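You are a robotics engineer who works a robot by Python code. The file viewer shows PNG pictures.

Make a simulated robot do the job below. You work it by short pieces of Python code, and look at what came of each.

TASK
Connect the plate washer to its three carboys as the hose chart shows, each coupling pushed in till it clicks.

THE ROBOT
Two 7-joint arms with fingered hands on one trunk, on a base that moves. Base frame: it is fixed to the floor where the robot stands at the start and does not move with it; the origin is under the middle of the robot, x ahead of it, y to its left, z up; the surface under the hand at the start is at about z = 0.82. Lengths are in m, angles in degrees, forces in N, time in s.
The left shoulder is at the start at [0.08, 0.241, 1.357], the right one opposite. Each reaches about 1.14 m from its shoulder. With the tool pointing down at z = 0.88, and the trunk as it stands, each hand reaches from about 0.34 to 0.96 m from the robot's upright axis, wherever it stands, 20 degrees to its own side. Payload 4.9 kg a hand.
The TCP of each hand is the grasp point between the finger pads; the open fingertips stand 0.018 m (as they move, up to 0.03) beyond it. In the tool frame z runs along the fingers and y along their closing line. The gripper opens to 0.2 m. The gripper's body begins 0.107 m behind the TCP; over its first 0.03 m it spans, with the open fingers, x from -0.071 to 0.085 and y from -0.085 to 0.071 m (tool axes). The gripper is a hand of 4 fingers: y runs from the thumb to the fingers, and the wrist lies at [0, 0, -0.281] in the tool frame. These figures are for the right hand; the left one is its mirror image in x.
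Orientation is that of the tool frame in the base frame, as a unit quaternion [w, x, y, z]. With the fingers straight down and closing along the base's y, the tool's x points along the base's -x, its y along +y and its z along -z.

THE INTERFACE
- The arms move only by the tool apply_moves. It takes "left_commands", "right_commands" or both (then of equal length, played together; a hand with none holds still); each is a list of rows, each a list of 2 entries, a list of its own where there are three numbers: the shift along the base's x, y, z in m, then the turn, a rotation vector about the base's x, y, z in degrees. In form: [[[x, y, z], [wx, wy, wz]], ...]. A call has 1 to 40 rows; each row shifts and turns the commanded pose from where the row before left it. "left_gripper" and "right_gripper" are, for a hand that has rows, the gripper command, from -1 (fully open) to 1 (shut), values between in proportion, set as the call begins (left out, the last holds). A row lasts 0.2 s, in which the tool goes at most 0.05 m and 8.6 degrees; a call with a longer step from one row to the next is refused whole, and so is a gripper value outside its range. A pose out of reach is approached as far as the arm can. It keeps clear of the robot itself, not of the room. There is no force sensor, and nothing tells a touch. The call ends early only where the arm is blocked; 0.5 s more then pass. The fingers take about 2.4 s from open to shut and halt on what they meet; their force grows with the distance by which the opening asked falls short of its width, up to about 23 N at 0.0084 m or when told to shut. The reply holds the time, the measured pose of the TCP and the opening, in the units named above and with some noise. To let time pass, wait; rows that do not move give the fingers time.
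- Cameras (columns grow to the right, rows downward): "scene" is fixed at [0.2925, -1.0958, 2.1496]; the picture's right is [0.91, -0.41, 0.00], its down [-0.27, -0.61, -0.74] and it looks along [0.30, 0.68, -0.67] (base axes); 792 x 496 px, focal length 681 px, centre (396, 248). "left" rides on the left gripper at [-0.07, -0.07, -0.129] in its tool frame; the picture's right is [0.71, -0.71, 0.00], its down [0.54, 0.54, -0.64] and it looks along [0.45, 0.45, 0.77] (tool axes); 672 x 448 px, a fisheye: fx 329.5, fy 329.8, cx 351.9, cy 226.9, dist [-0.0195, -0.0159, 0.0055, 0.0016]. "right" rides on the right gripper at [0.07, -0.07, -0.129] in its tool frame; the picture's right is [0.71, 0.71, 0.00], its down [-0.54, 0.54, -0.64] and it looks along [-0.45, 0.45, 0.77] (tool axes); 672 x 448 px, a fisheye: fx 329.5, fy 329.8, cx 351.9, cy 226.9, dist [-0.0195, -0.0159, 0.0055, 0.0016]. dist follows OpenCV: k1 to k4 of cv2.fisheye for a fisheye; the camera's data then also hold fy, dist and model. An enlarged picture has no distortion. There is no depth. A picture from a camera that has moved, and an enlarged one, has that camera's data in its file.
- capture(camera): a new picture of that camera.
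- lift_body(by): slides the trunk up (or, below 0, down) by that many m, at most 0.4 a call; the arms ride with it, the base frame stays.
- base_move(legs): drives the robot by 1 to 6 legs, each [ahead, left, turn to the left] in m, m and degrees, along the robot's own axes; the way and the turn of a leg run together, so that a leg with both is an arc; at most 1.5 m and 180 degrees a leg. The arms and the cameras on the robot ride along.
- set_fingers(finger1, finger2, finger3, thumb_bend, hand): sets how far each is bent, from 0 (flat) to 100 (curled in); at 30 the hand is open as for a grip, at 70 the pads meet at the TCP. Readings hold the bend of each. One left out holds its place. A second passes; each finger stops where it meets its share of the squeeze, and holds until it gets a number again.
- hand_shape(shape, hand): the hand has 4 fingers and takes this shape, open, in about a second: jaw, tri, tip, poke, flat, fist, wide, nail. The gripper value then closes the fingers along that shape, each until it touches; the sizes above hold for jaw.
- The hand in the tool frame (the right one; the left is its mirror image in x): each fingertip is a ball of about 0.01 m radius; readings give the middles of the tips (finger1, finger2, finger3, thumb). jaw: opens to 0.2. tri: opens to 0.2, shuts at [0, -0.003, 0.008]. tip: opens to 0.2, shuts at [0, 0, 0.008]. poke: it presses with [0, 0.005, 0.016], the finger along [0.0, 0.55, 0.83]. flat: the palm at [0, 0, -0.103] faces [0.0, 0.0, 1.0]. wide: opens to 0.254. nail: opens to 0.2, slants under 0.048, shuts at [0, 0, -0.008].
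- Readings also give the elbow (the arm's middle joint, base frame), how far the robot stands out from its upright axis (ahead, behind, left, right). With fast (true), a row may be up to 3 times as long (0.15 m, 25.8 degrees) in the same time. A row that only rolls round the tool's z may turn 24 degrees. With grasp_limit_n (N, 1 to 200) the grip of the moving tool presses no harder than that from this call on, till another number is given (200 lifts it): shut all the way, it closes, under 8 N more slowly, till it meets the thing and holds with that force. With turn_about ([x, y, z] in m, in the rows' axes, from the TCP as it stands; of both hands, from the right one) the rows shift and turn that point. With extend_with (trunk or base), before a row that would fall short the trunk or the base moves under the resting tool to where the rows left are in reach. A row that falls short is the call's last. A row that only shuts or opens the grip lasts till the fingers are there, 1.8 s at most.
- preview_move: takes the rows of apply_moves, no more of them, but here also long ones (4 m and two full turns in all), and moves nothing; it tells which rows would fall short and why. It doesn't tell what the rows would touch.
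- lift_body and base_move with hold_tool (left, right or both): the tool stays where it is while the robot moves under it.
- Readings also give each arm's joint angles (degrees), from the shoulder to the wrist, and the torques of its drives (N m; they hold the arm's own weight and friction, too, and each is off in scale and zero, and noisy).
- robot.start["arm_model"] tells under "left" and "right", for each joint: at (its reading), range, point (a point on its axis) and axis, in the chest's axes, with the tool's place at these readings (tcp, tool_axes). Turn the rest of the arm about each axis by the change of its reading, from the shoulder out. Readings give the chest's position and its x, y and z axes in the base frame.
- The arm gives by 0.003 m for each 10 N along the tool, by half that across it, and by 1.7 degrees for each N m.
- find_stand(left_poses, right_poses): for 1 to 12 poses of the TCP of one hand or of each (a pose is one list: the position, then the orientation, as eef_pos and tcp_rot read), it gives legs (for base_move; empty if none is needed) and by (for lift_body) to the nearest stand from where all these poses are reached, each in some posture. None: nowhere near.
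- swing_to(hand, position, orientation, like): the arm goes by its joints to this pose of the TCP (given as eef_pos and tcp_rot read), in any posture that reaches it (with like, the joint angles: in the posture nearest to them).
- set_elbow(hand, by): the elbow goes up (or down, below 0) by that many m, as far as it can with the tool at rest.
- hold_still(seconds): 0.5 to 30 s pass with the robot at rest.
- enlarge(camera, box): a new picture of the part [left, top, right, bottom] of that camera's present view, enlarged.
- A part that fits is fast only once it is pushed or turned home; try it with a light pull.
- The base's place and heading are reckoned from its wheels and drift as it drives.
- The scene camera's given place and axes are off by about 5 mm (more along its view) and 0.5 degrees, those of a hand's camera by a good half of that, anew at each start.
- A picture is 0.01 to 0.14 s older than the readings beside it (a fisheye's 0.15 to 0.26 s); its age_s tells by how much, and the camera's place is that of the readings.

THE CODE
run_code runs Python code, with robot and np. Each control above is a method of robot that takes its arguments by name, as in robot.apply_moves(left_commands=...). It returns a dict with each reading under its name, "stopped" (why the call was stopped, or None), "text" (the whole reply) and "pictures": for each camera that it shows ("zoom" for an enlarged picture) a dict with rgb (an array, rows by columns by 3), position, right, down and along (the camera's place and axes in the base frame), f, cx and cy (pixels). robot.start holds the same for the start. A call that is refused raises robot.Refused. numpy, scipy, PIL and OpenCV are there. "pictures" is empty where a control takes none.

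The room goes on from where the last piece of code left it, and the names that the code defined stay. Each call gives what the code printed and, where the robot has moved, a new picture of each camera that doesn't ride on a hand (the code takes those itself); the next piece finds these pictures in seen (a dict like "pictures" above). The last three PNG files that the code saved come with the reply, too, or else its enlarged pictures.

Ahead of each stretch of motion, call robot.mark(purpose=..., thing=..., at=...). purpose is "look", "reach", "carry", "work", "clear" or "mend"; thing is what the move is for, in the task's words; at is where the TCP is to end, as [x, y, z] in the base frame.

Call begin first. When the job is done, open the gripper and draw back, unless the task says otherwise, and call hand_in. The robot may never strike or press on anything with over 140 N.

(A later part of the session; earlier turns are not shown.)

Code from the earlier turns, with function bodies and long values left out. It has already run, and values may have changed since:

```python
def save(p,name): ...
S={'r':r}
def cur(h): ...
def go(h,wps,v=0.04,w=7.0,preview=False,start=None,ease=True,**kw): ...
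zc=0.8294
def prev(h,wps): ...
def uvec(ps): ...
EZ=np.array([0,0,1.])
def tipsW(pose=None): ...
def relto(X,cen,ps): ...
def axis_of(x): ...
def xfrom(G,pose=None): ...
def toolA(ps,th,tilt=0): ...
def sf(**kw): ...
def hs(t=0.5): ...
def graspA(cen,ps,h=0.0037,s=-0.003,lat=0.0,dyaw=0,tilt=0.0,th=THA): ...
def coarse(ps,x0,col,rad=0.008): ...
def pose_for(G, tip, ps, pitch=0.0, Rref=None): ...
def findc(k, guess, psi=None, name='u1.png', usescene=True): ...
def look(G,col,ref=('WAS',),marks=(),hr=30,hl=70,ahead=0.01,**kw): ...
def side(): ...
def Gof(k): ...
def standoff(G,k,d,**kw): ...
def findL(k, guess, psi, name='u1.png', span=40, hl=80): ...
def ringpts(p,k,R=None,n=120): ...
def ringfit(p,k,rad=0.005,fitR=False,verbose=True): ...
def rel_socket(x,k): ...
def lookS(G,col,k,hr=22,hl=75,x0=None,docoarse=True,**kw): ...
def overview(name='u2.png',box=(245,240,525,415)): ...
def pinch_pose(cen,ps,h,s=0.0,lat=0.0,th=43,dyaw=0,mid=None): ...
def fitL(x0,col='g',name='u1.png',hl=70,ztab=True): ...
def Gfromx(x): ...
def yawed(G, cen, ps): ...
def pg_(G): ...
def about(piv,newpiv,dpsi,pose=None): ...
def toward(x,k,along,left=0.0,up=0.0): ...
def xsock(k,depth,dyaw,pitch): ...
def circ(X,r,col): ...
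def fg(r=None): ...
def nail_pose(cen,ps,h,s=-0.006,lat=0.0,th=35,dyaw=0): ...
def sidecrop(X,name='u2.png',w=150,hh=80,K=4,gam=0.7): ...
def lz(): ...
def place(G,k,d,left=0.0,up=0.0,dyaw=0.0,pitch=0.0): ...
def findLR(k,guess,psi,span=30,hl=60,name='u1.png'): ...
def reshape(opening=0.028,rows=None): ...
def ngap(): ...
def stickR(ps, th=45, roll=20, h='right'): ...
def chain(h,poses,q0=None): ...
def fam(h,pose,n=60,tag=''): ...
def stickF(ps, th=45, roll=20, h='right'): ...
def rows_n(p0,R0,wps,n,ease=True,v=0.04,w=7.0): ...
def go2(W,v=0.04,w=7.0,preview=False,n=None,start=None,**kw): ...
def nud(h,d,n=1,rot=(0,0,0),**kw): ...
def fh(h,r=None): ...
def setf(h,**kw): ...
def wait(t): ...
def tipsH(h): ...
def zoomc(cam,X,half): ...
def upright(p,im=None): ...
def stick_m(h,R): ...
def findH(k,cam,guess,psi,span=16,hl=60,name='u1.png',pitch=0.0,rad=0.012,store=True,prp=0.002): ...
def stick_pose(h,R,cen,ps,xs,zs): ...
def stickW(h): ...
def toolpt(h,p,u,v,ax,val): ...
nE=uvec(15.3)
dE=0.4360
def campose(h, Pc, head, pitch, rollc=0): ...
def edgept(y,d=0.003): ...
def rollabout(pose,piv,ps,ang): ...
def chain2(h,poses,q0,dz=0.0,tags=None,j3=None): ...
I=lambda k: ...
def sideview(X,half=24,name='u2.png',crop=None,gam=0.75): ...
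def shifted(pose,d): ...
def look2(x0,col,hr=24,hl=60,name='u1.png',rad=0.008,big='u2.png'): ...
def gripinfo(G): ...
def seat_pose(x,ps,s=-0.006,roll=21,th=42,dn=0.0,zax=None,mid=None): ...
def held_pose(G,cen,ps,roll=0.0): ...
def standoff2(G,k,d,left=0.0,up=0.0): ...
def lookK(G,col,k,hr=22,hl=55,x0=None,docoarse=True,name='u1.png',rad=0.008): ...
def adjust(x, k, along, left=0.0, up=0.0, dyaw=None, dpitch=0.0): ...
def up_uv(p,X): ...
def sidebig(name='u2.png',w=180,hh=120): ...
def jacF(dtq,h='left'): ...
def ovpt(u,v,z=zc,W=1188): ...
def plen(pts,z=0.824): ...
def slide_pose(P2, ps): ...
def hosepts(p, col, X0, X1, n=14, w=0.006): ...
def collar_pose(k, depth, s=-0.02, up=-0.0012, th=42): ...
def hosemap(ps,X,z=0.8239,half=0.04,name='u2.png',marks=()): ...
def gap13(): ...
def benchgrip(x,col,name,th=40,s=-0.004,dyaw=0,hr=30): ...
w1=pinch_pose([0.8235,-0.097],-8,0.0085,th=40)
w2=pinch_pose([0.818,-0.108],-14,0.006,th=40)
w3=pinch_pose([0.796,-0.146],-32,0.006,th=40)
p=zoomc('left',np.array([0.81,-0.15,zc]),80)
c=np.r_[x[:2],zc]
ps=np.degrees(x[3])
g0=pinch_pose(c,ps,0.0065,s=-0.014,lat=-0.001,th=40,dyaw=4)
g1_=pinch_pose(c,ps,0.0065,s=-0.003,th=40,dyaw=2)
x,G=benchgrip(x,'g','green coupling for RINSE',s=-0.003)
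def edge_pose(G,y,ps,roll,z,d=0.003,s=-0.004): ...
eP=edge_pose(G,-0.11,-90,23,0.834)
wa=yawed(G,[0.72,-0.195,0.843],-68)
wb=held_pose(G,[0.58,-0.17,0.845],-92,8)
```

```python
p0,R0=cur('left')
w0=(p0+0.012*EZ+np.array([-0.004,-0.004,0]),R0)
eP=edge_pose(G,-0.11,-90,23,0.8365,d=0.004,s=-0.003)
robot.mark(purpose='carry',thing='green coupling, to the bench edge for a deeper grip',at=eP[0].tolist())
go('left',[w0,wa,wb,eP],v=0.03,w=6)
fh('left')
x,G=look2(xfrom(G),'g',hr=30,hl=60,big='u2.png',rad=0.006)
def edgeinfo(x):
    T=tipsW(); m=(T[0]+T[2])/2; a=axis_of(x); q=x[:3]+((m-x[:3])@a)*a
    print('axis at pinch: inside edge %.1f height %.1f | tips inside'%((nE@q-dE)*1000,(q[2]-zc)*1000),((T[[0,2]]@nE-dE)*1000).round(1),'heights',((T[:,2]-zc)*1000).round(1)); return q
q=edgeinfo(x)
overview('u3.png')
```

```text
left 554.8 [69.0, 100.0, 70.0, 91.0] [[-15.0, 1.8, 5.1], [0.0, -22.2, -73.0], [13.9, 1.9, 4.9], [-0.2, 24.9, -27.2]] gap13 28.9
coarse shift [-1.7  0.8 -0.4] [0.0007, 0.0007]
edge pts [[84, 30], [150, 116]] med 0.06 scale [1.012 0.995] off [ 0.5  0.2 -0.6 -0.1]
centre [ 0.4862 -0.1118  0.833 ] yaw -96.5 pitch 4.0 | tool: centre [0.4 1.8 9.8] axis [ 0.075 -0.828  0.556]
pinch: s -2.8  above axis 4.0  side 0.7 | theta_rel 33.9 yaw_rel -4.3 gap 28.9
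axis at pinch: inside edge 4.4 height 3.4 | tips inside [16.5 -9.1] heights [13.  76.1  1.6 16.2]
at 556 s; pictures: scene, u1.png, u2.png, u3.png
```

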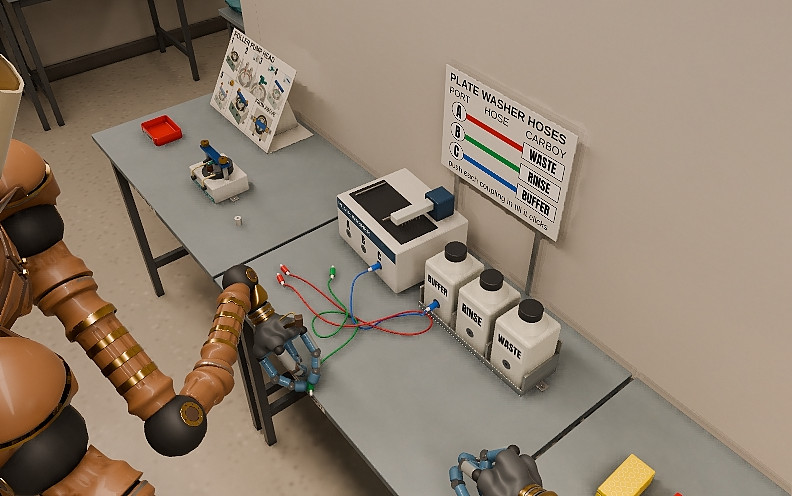

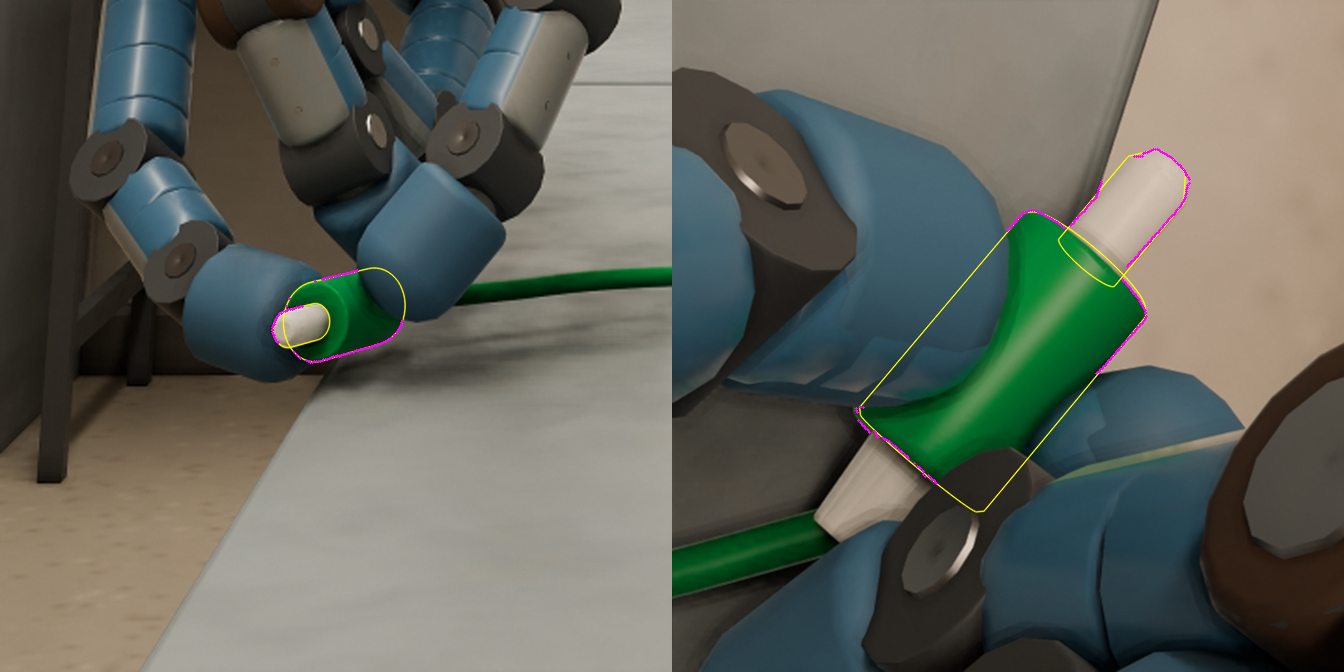

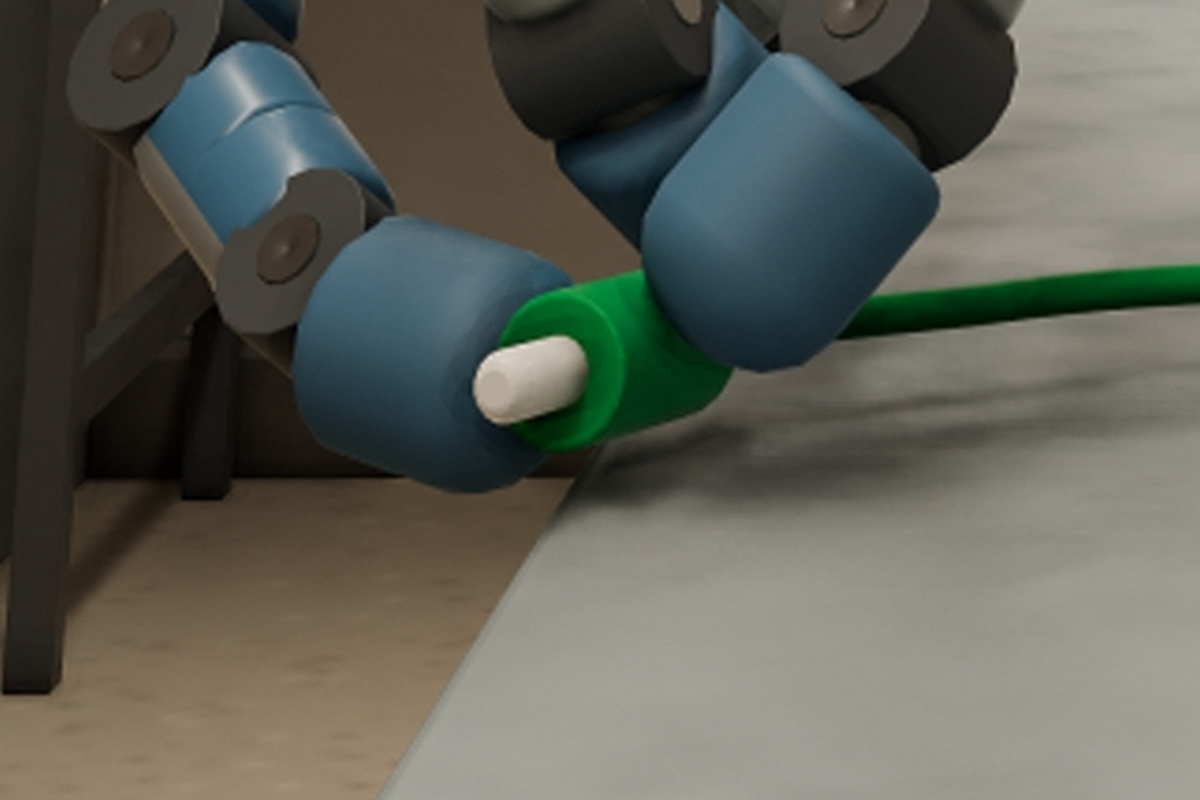

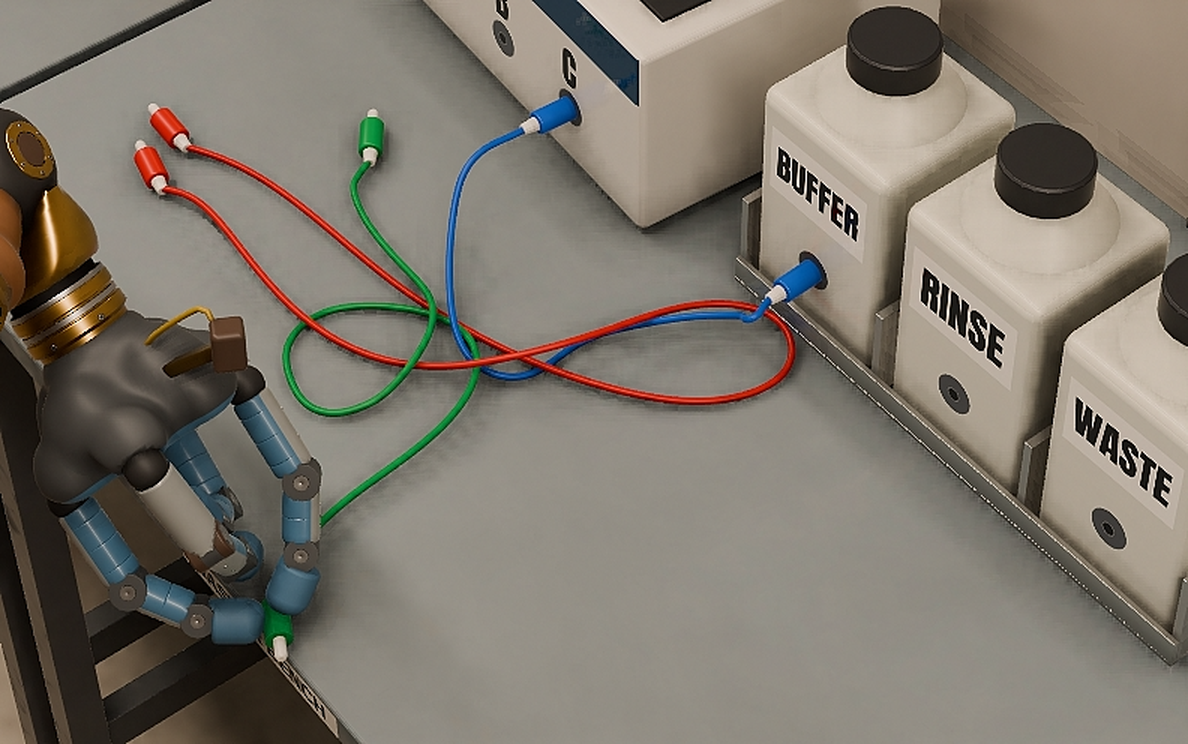

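```python
tq0=np.array(S['r']['left_joint torques'])
robot.mark(purpose='work',thing='green coupling, pressed deeper into the pinch at the bench edge',at=(cur('left')[0]-0.01*EZ).tolist())
nud('left',-0.0055*EZ-0.0007*nE,3,grasp_limit_n=3)
fh('left')
x0=x.copy(); x0[2]-=0.004
x,G=look2(x0,'g',hr=30,hl=60,big='u2.png',rad=0.004); q=edgeinfo(x); print(jacF(np.array(S['r']['left_joint torques'])-tq0))
```

```text
left 557.1 [71.0, 100.0, 71.0, 92.0] [[-12.3, -0.4, 3.9], [0.3, -22.3, -75.5], [10.8, 1.0, 1.9], [0.0, 25.9, -28.2]] gap13 23.2
coarse shift [-0.5 -0.9 -1.5] [0.0003, 0.0003]
edge pts [[96, 30], [124, 101]] med 0.09 scale [1.014 0.989] off [ 0.3  0.1 -0.4 -0.1]
centre [ 0.4867 -0.1123  0.828 ] yaw -102.3 pitch -0.1 | tool: centre [ 0.9  3.9 14.5] axis [ 0.195 -0.8    0.567]
pinch: s -4.0  above axis 11.6  side 0.9 | theta_rel 35.3 yaw_rel -11.3 gap 23.2
axis at pinch: inside edge 5.7 height -1.4 | tips inside [12.3 -7.7] heights [13.9 77.6  5.3 16. ]
[-2.5446 -0.6371 -6.1584]
at 557 s; pictures: scene, u1.png, u2.png
```

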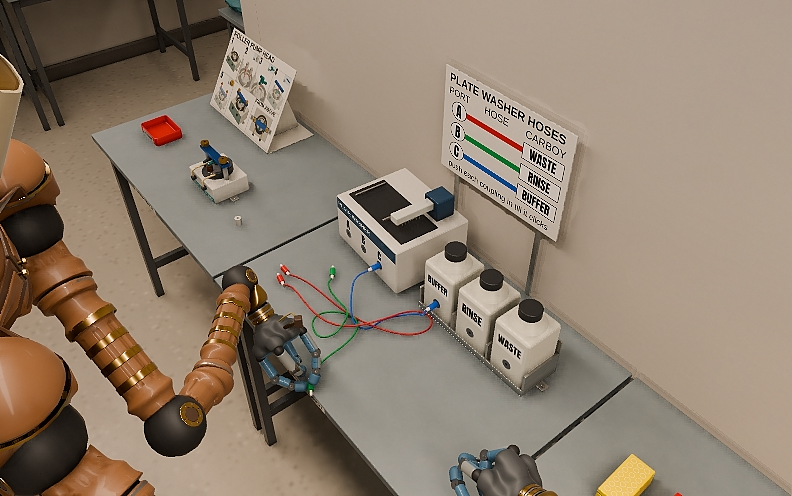

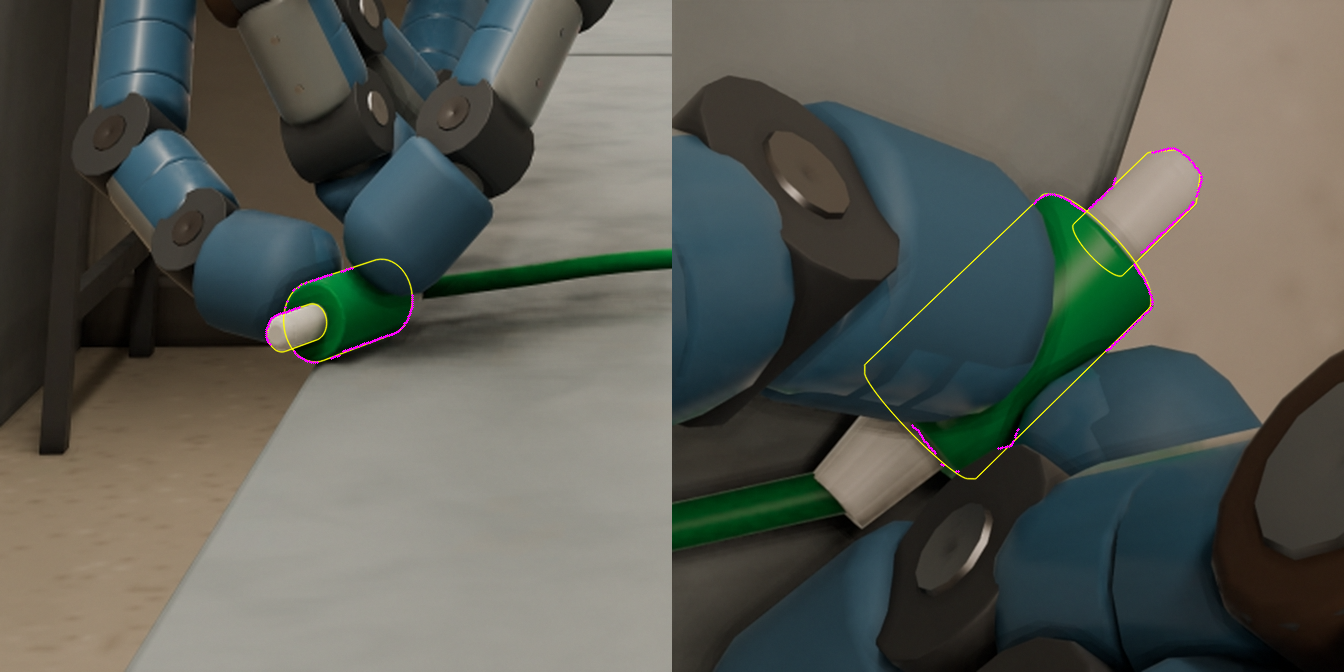

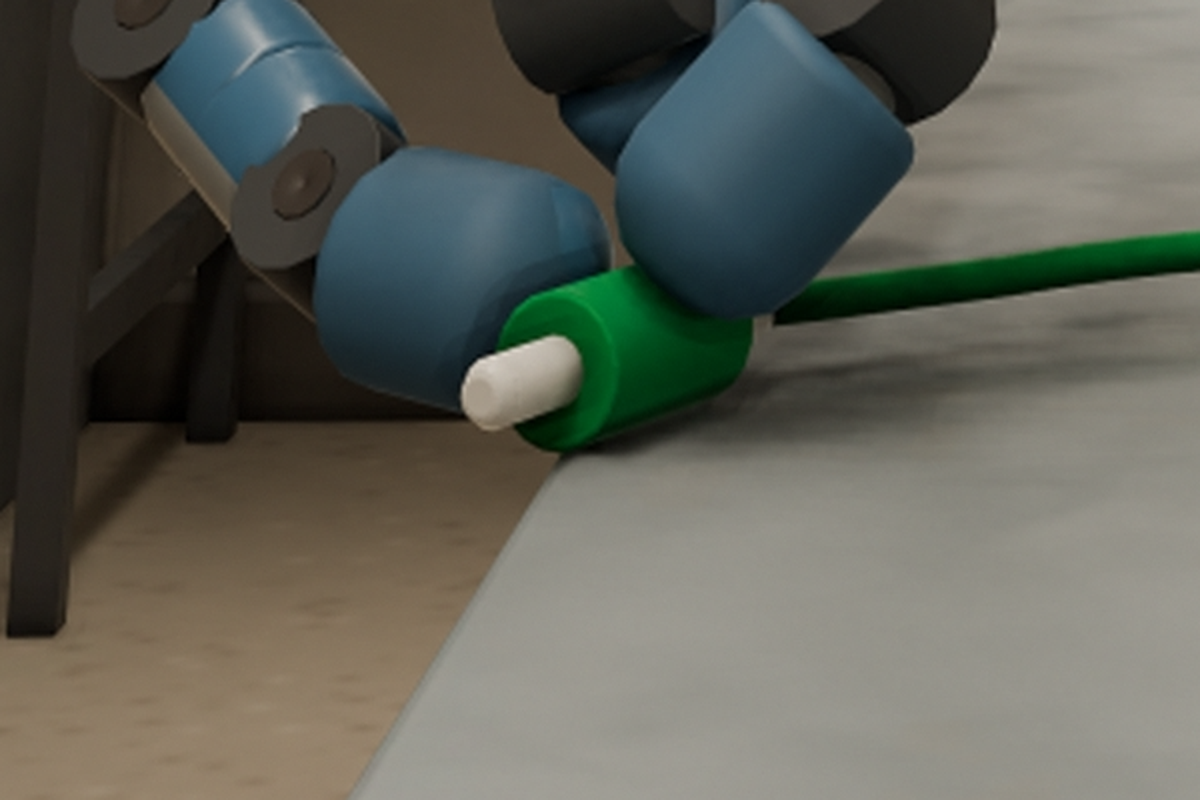

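```python
def downdir():
    R=cur('left')[1]; a=axis_of(x); d=np.cross(a,R[:,0]); d/=np.linalg.norm(d); return d if d[2]<0 else -d
dn=downdir(); print(dn)
nud('left',0.005*dn-0.001*nE,3)
fh('left')
x,G=look2(x,'g',hr=30,hl=60,big='u2.png',rad=0.004); q=edgeinfo(x); print(jacF(np.array(S['r']['left_joint torques'])-tq0))
```

```text
[ 0.3933 -0.0845 -0.9155]
left 558.1 [71.0, 100.0, 72.0, 92.0] [[-12.3, -3.0, 4.3], [0.0, -20.1, -76.7], [11.4, -1.0, 2.0], [-0.6, 25.9, -29.0]] gap13 23.9
coarse shift [ 1.4 -2.   0.6] [0.0008, 0.0008]
edge pts [[86, 31], [132, 105]] med 0.05 scale [1.01  1.004] off [ 1.1  0.3 -1.3 -0.2]
centre [ 0.4881 -0.1135  0.8281] yaw -102.7 pitch -0.2 | tool: centre [-0.9 -1.6 14.3] axis [ 0.202 -0.8    0.565]
pinch: s -5.9  above axis 9.4  side -1.7 | theta_rel 35.2 yaw_rel -11.7 gap 23.9
axis at pinch: inside edge 7.6 height -1.2 | tips inside [13.1 -7.3] heights [11.1 73.2  2.2 12.8]
[ -1.0979  -3.5768 -14.2264]
at 558 s; pictures: scene, u1.png, u2.png
```

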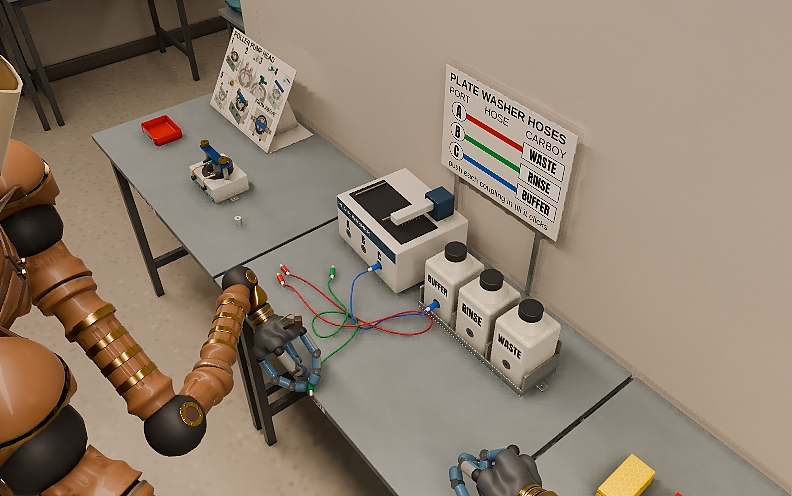

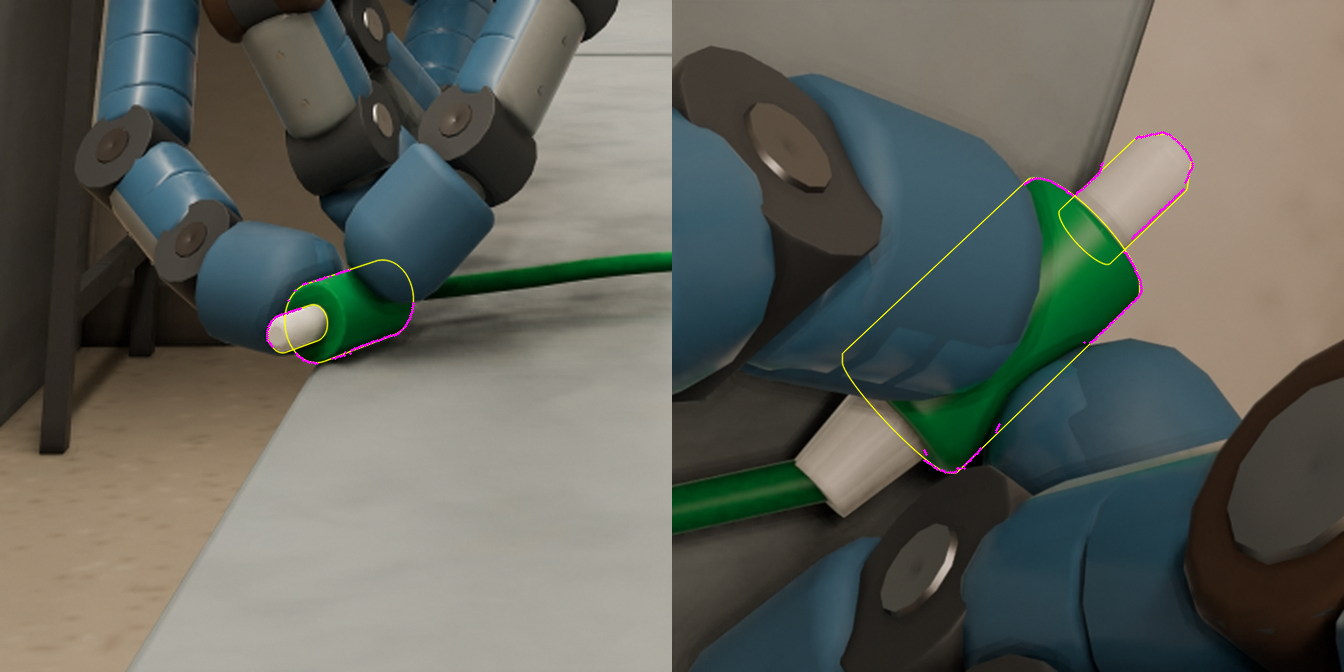

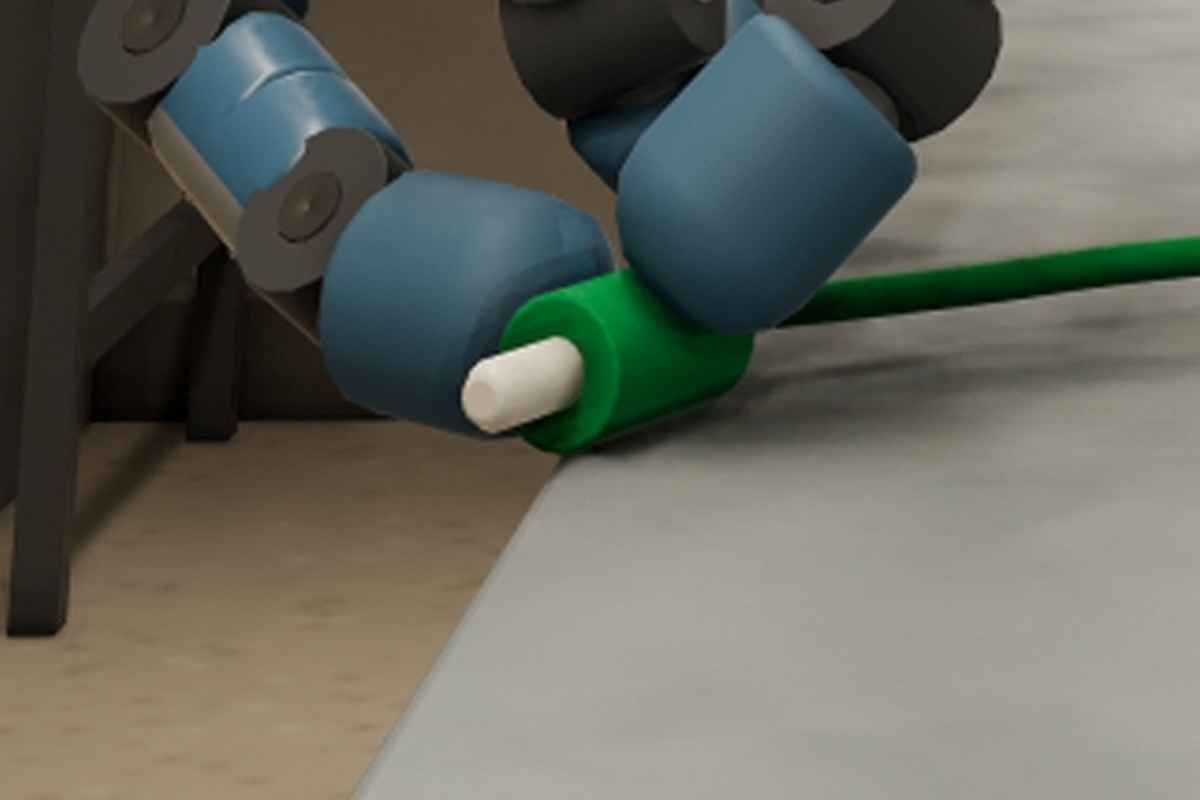

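```python
nud('left',-0.0025*nE+0.001*uvec(-100)-0.001*EZ,2,grasp_limit_n=200)
setf('left',finger1=68.6,finger3=68.6)
x,G=look2(x,'g',hr=30,hl=60,big='u2.png',rad=0.006); q=edgeinfo(x); print(jacF(np.array(S['r']['left_joint torques'])-tq0))
```

```text
left 560.3 [69.0, 100.0, 68.0, 93.0] [[-17.5, -3.6, 2.8], [-0.8, -22.2, -72.8], [18.9, 0.2, 4.3], [0.1, 26.8, -28.8]] gap13 36.6
coarse shift [-5.1  0.9  0.8] [0.0008, 0.0008]
edge pts [[79, 35], [240, 135]] med 0.07 scale [0.997 0.99 ] off [ 0.6  0.2 -0.6 -0.1]
centre [ 0.4838 -0.1122  0.8287] yaw -130.5 pitch 0.1 | tool: centre [-2.  -0.1  6.6] axis [ 0.595 -0.748  0.294]
pinch: s 1.9  above axis 3.5  side -1.9 | theta_rel 21.4 yaw_rel -36.5 gap 36.6
axis at pinch: inside edge -0.5 height -0.7 | tips inside [ 12.8 -17.6] heights [10.1 67.8 -7.5  7.4]
[-1.2885  0.809   0.4898]
at 560 s; pictures: scene, u1.png, u2.png
```

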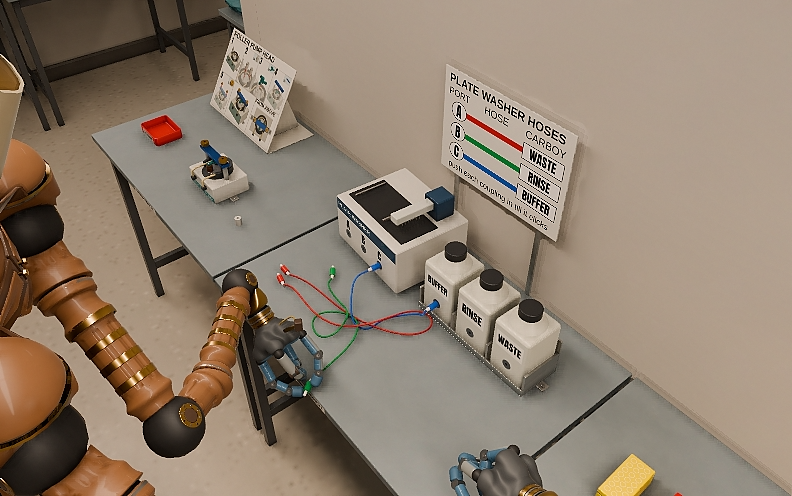

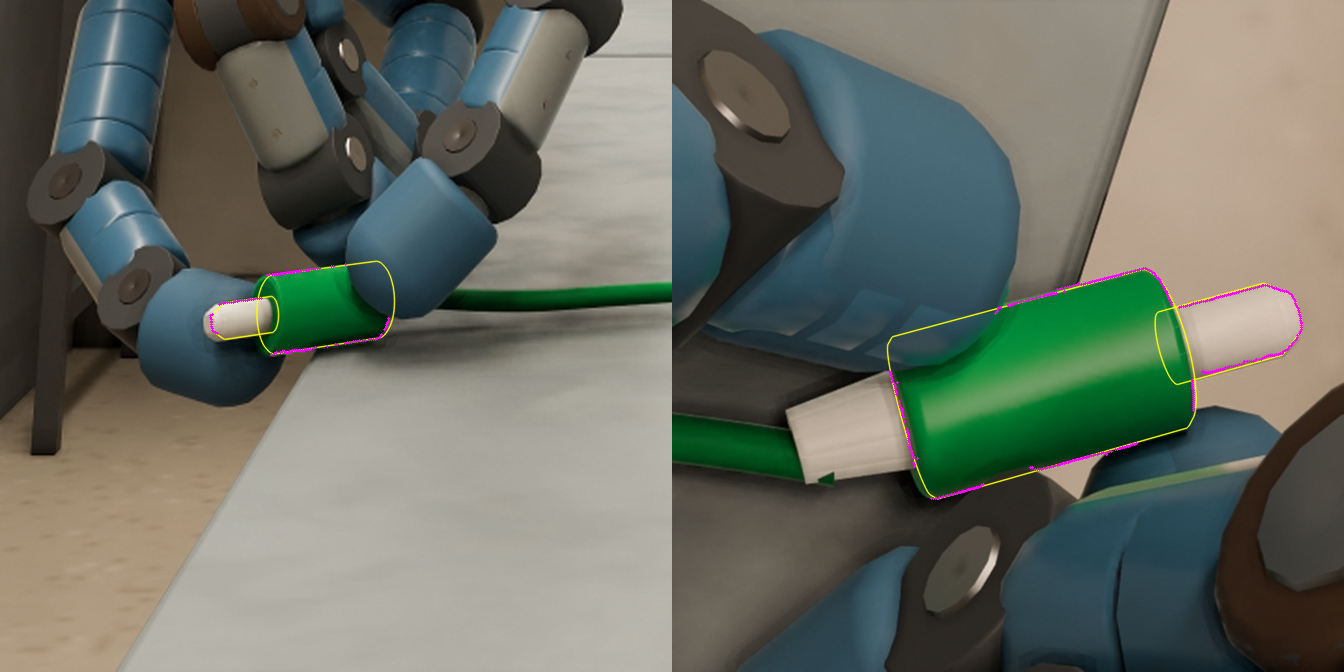

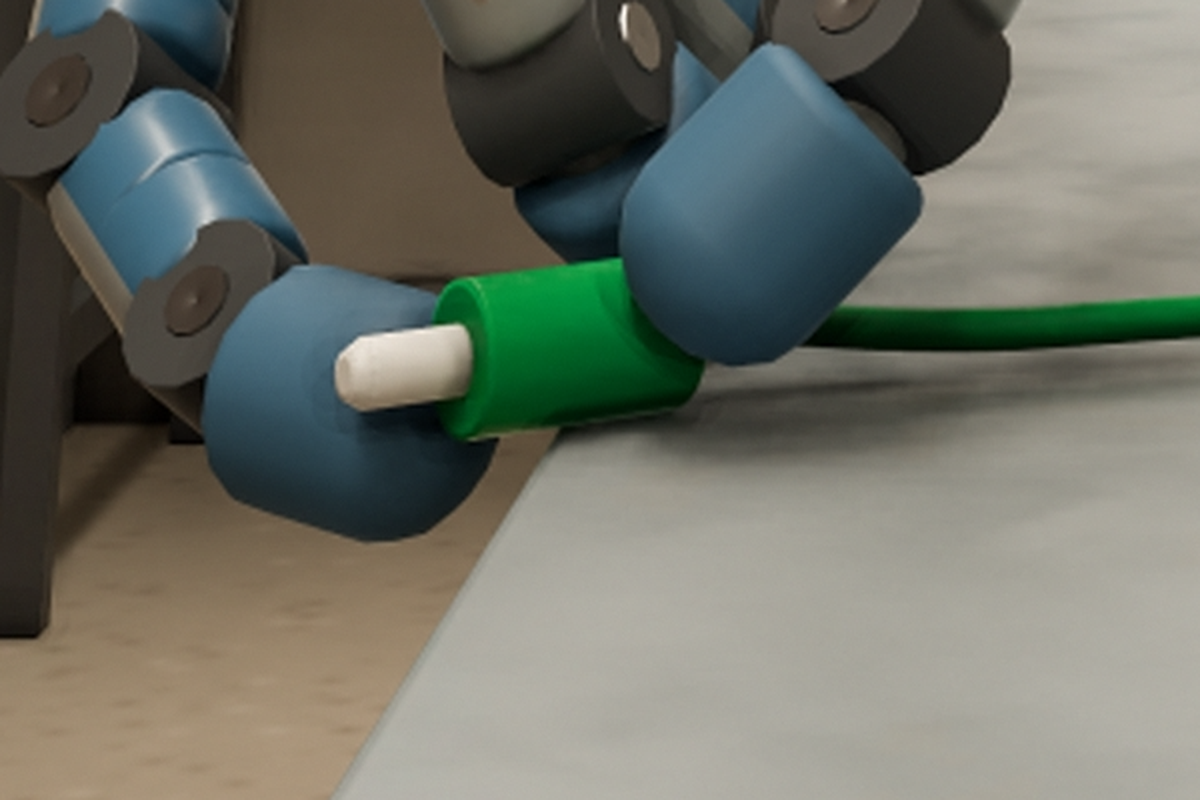

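```python
wait(0.5); fh('left')
x,G=look2(x,'g',hr=30,hl=60,big='u2.png',rad=0.006); q=edgeinfo(x); print(relto(tipsW(),x[:3],np.degrees(x[3])), 'centre inside',(nE@x[:3]-dE)*1000)
```

```text
left 560.8 [69.0, 100.0, 69.0, 91.0] [[-19.3, -2.3, 2.8], [-0.8, -23.4, -74.4], [16.7, 0.0, 2.9], [0.9, 24.8, -27.4]] gap13 36.1
coarse shift [ 0.7 -1.   1.4] [0.0003, 0.0003]
edge pts [[104, 26], [269, 138]] med 0.06 scale [0.997 0.982] off [ 0.5  0.2 -0.5 -0.1]
centre [ 0.4848 -0.1126  0.8297] yaw -130.1 pitch 3.5 | tool: centre [-3.3 -0.8  6.5] axis [ 0.566 -0.784  0.257]
pinch: s 0.5  above axis 3.6  side -2.1 | theta_rel 18.1 yaw_rel -34.5 gap 36.1
axis at pinch: inside edge 1.5 height 0.3 | tips inside [ 14.9 -15.9] heights [10.1 69.6 -5.5  7.3]
[[ -9.4   9.3   9.8]
 [ -5.8 -47.2  69.3]
 [ 10.2 -16.7  -5.8]
 [-26.8 -32.5   7.1]] centre inside 1.9351402107415372
at 562 s; pictures: scene, u1.png, u2.png
```

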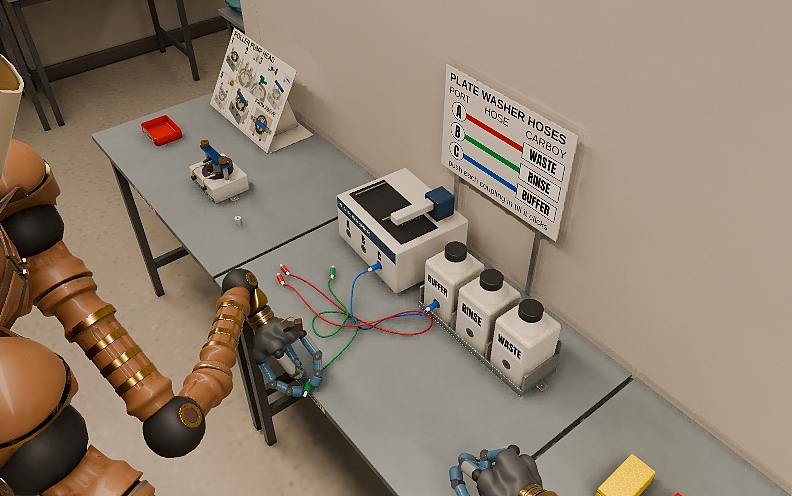

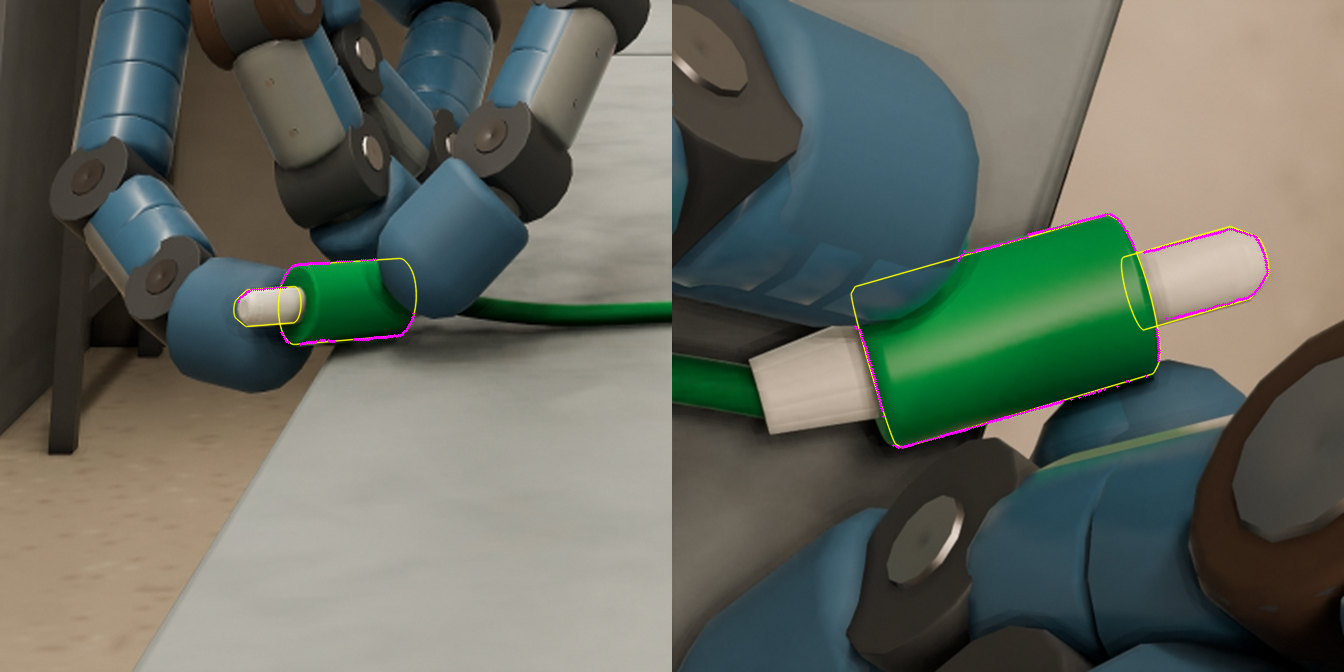

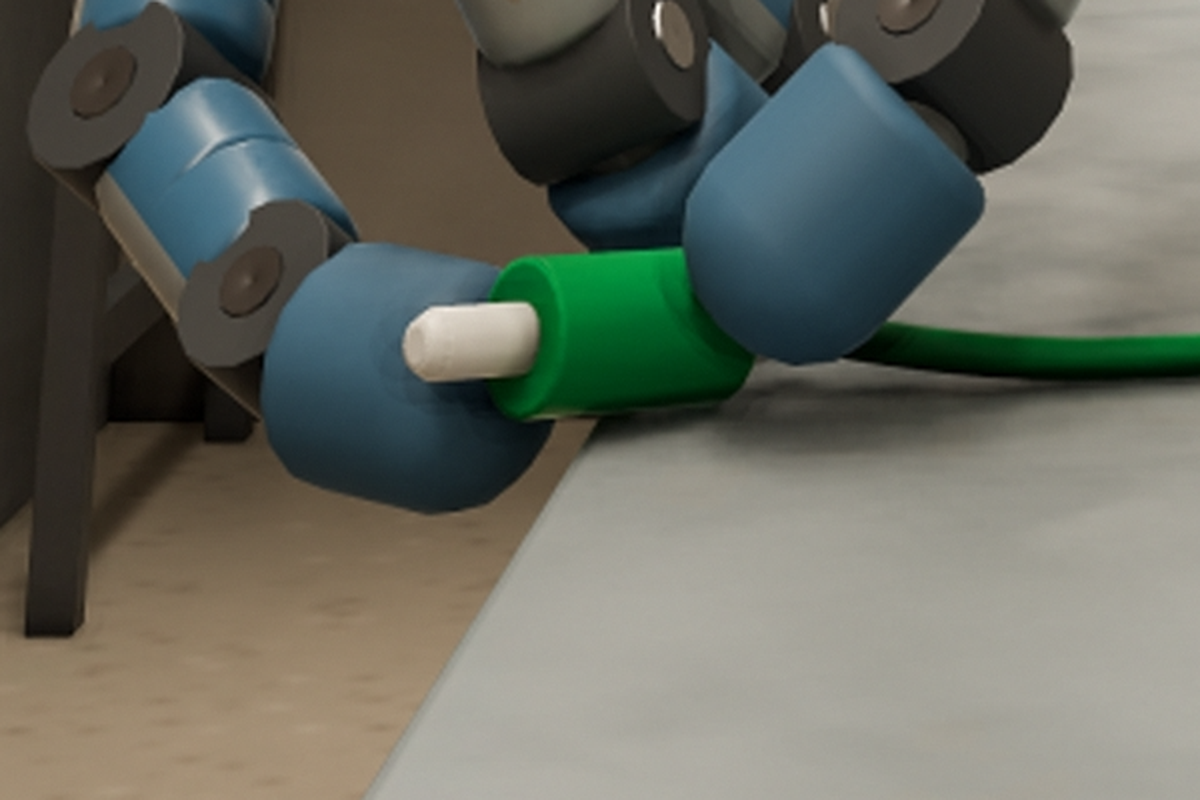

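```python
sp=seat_pose(x,-122,s=-0.0025,roll=20,th=40,dn=0.0003,zax=0.8292)
robot.mark(purpose='reach',thing='green coupling at the bench edge, deep grip',at=sp[0].tolist())
go('left',[sp],v=0.005,w=5)
fh('left')
x,G=look2(x,'g',hr=30,hl=60,big='u2.png',rad=0.006); q=edgeinfo(x); print(relto(tipsW(),x[:3],np.degrees(x[3])), 'centre inside',(nE@x[:3]-dE)*1000,(cur('left')[0]-sp[0])*1000)
```

```text
left 564.1 [68.0, 100.0, 68.0, 92.0] [[-19.1, -2.9, 3.8], [-0.8, -23.4, -74.4], [18.5, 0.1, 3.4], [0.9, 24.8, -27.4]] gap13 37.7
coarse shift [-1.1 -1.3 -1.1] [0.0005, 0.0005]
edge pts [[53, 39], [254, 140]] med 0.03 scale [1.007 1.001] off [ 0.5  0.2 -0.6  0.2]
centre [ 0.4853 -0.1134  0.8285] yaw -142.7 pitch -0.0 | tool: centre [-1.6 -1.8  3.3] axis [ 0.336 -0.795  0.505]
pinch: s 0.3  above axis -0.4  side -1.3 | theta_rel 32.4 yaw_rel -19.6 gap 37.7
axis at pinch: inside edge 2.0 height -0.9 | tips inside [12.5 -9.3] heights [ 5.5 67.9 -9.   4.4]
[[ -4.8  15.7   6.4]
 [-21.8 -36.2  68.8]
 [  5.3 -17.7  -8.1]
 [-35.8 -18.6   5.3]] centre inside 2.1950039936375343 [-1.0135 -1.8479 -0.5304]
at 564 s; pictures: scene, u1.png, u2.png
```

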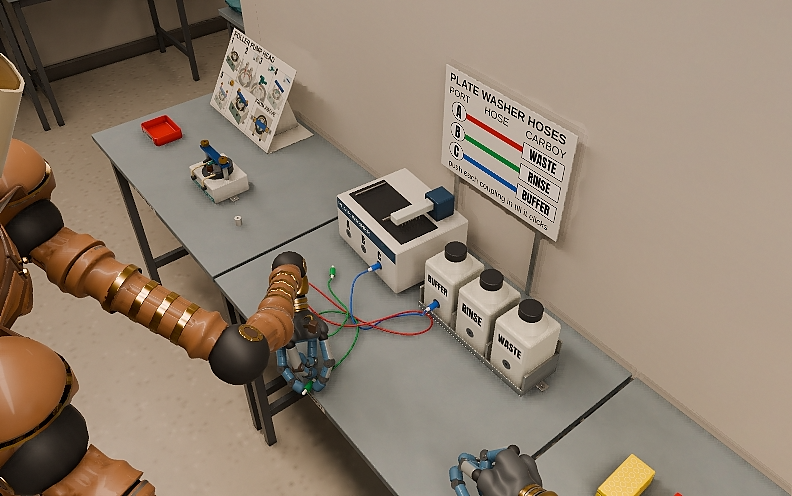

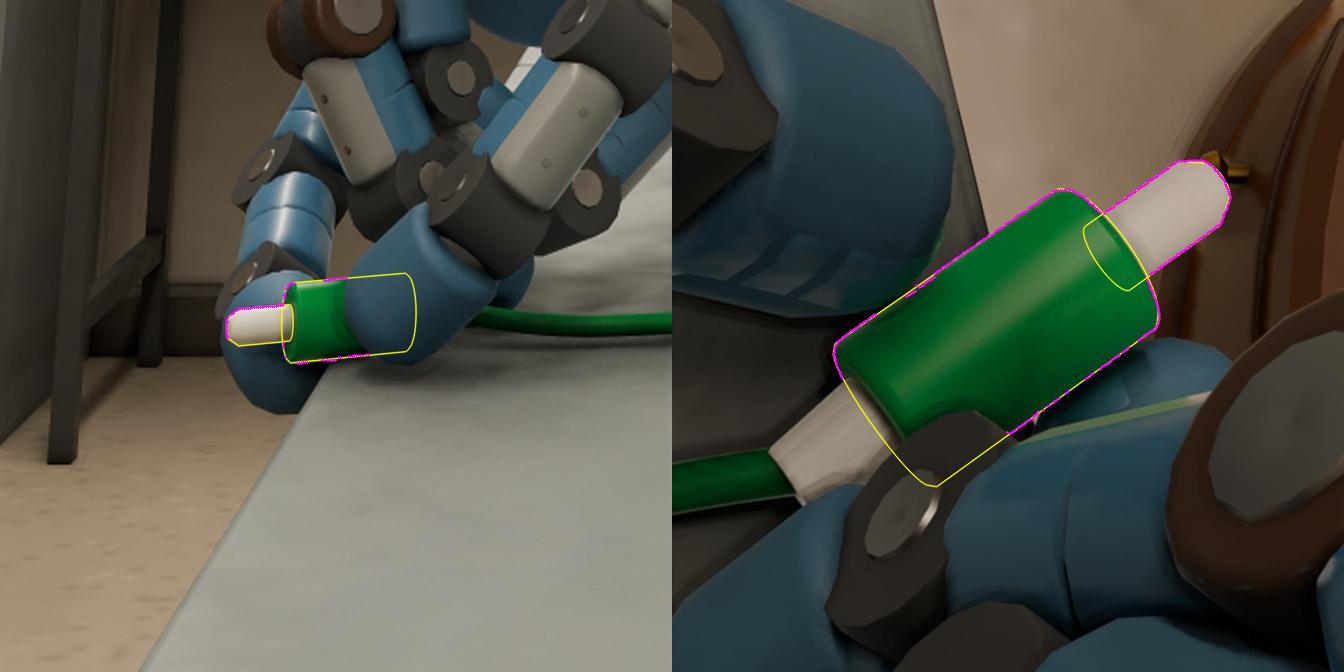

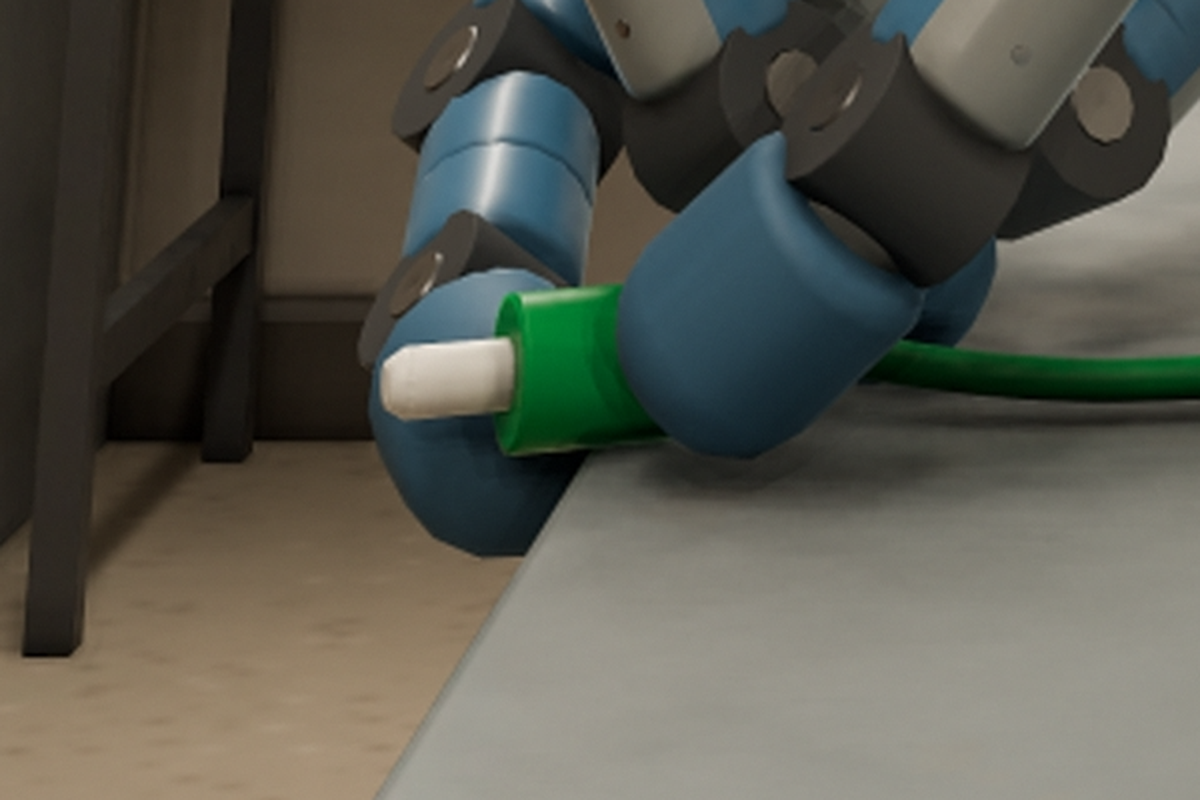

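```python
setf('left',finger1=90,finger3=90)
x0=x.copy(); x0[3]=np.radians(-128)
x,G=look2(x0,'g',hr=30,hl=60,big='u2.png',rad=0.006); q=edgeinfo(x); print(relto(tipsW(),x[:3],np.degrees(x[3])))
```

```text
left 565.4 [72.0, 100.0, 68.0, 93.0] [[-10.2, 0.7, -0.4], [-0.2, -23.4, -73.4], [17.8, -1.2, 5.4], [0.2, 24.9, -27.8]] gap13 28.7
coarse shift [-2.7  4.1  1.8] [0.0001, 0.0001]
edge pts [[58, 37], [108, 152]] med 0.03 scale [1.013 1.003] off [ 0.7  0.3 -0.7  0.3]
centre [ 0.4825 -0.1075  0.8294] yaw -123.0 pitch 4.5 | tool: centre [ 3.4 -1.  -0.8] axis [-0.008 -0.818  0.575]
pinch: s 1.3  above axis -3.1  side -0.5 | theta_rel 35.1 yaw_rel 0.4 gap 28.7
axis at pinch: inside edge 0.1 height 0.1 | tips inside [ 10.8 -10.1] heights [ 3.4 67.1 -9.3  5. ]
[[ -1.3  13.2   3.4]
 [-28.8 -21.4  67.1]
 [  4.4 -11.9  -9.3]
 [-37.2   0.7   5.1]]
at 566 s; pictures: scene, u1.png, u2.png
```

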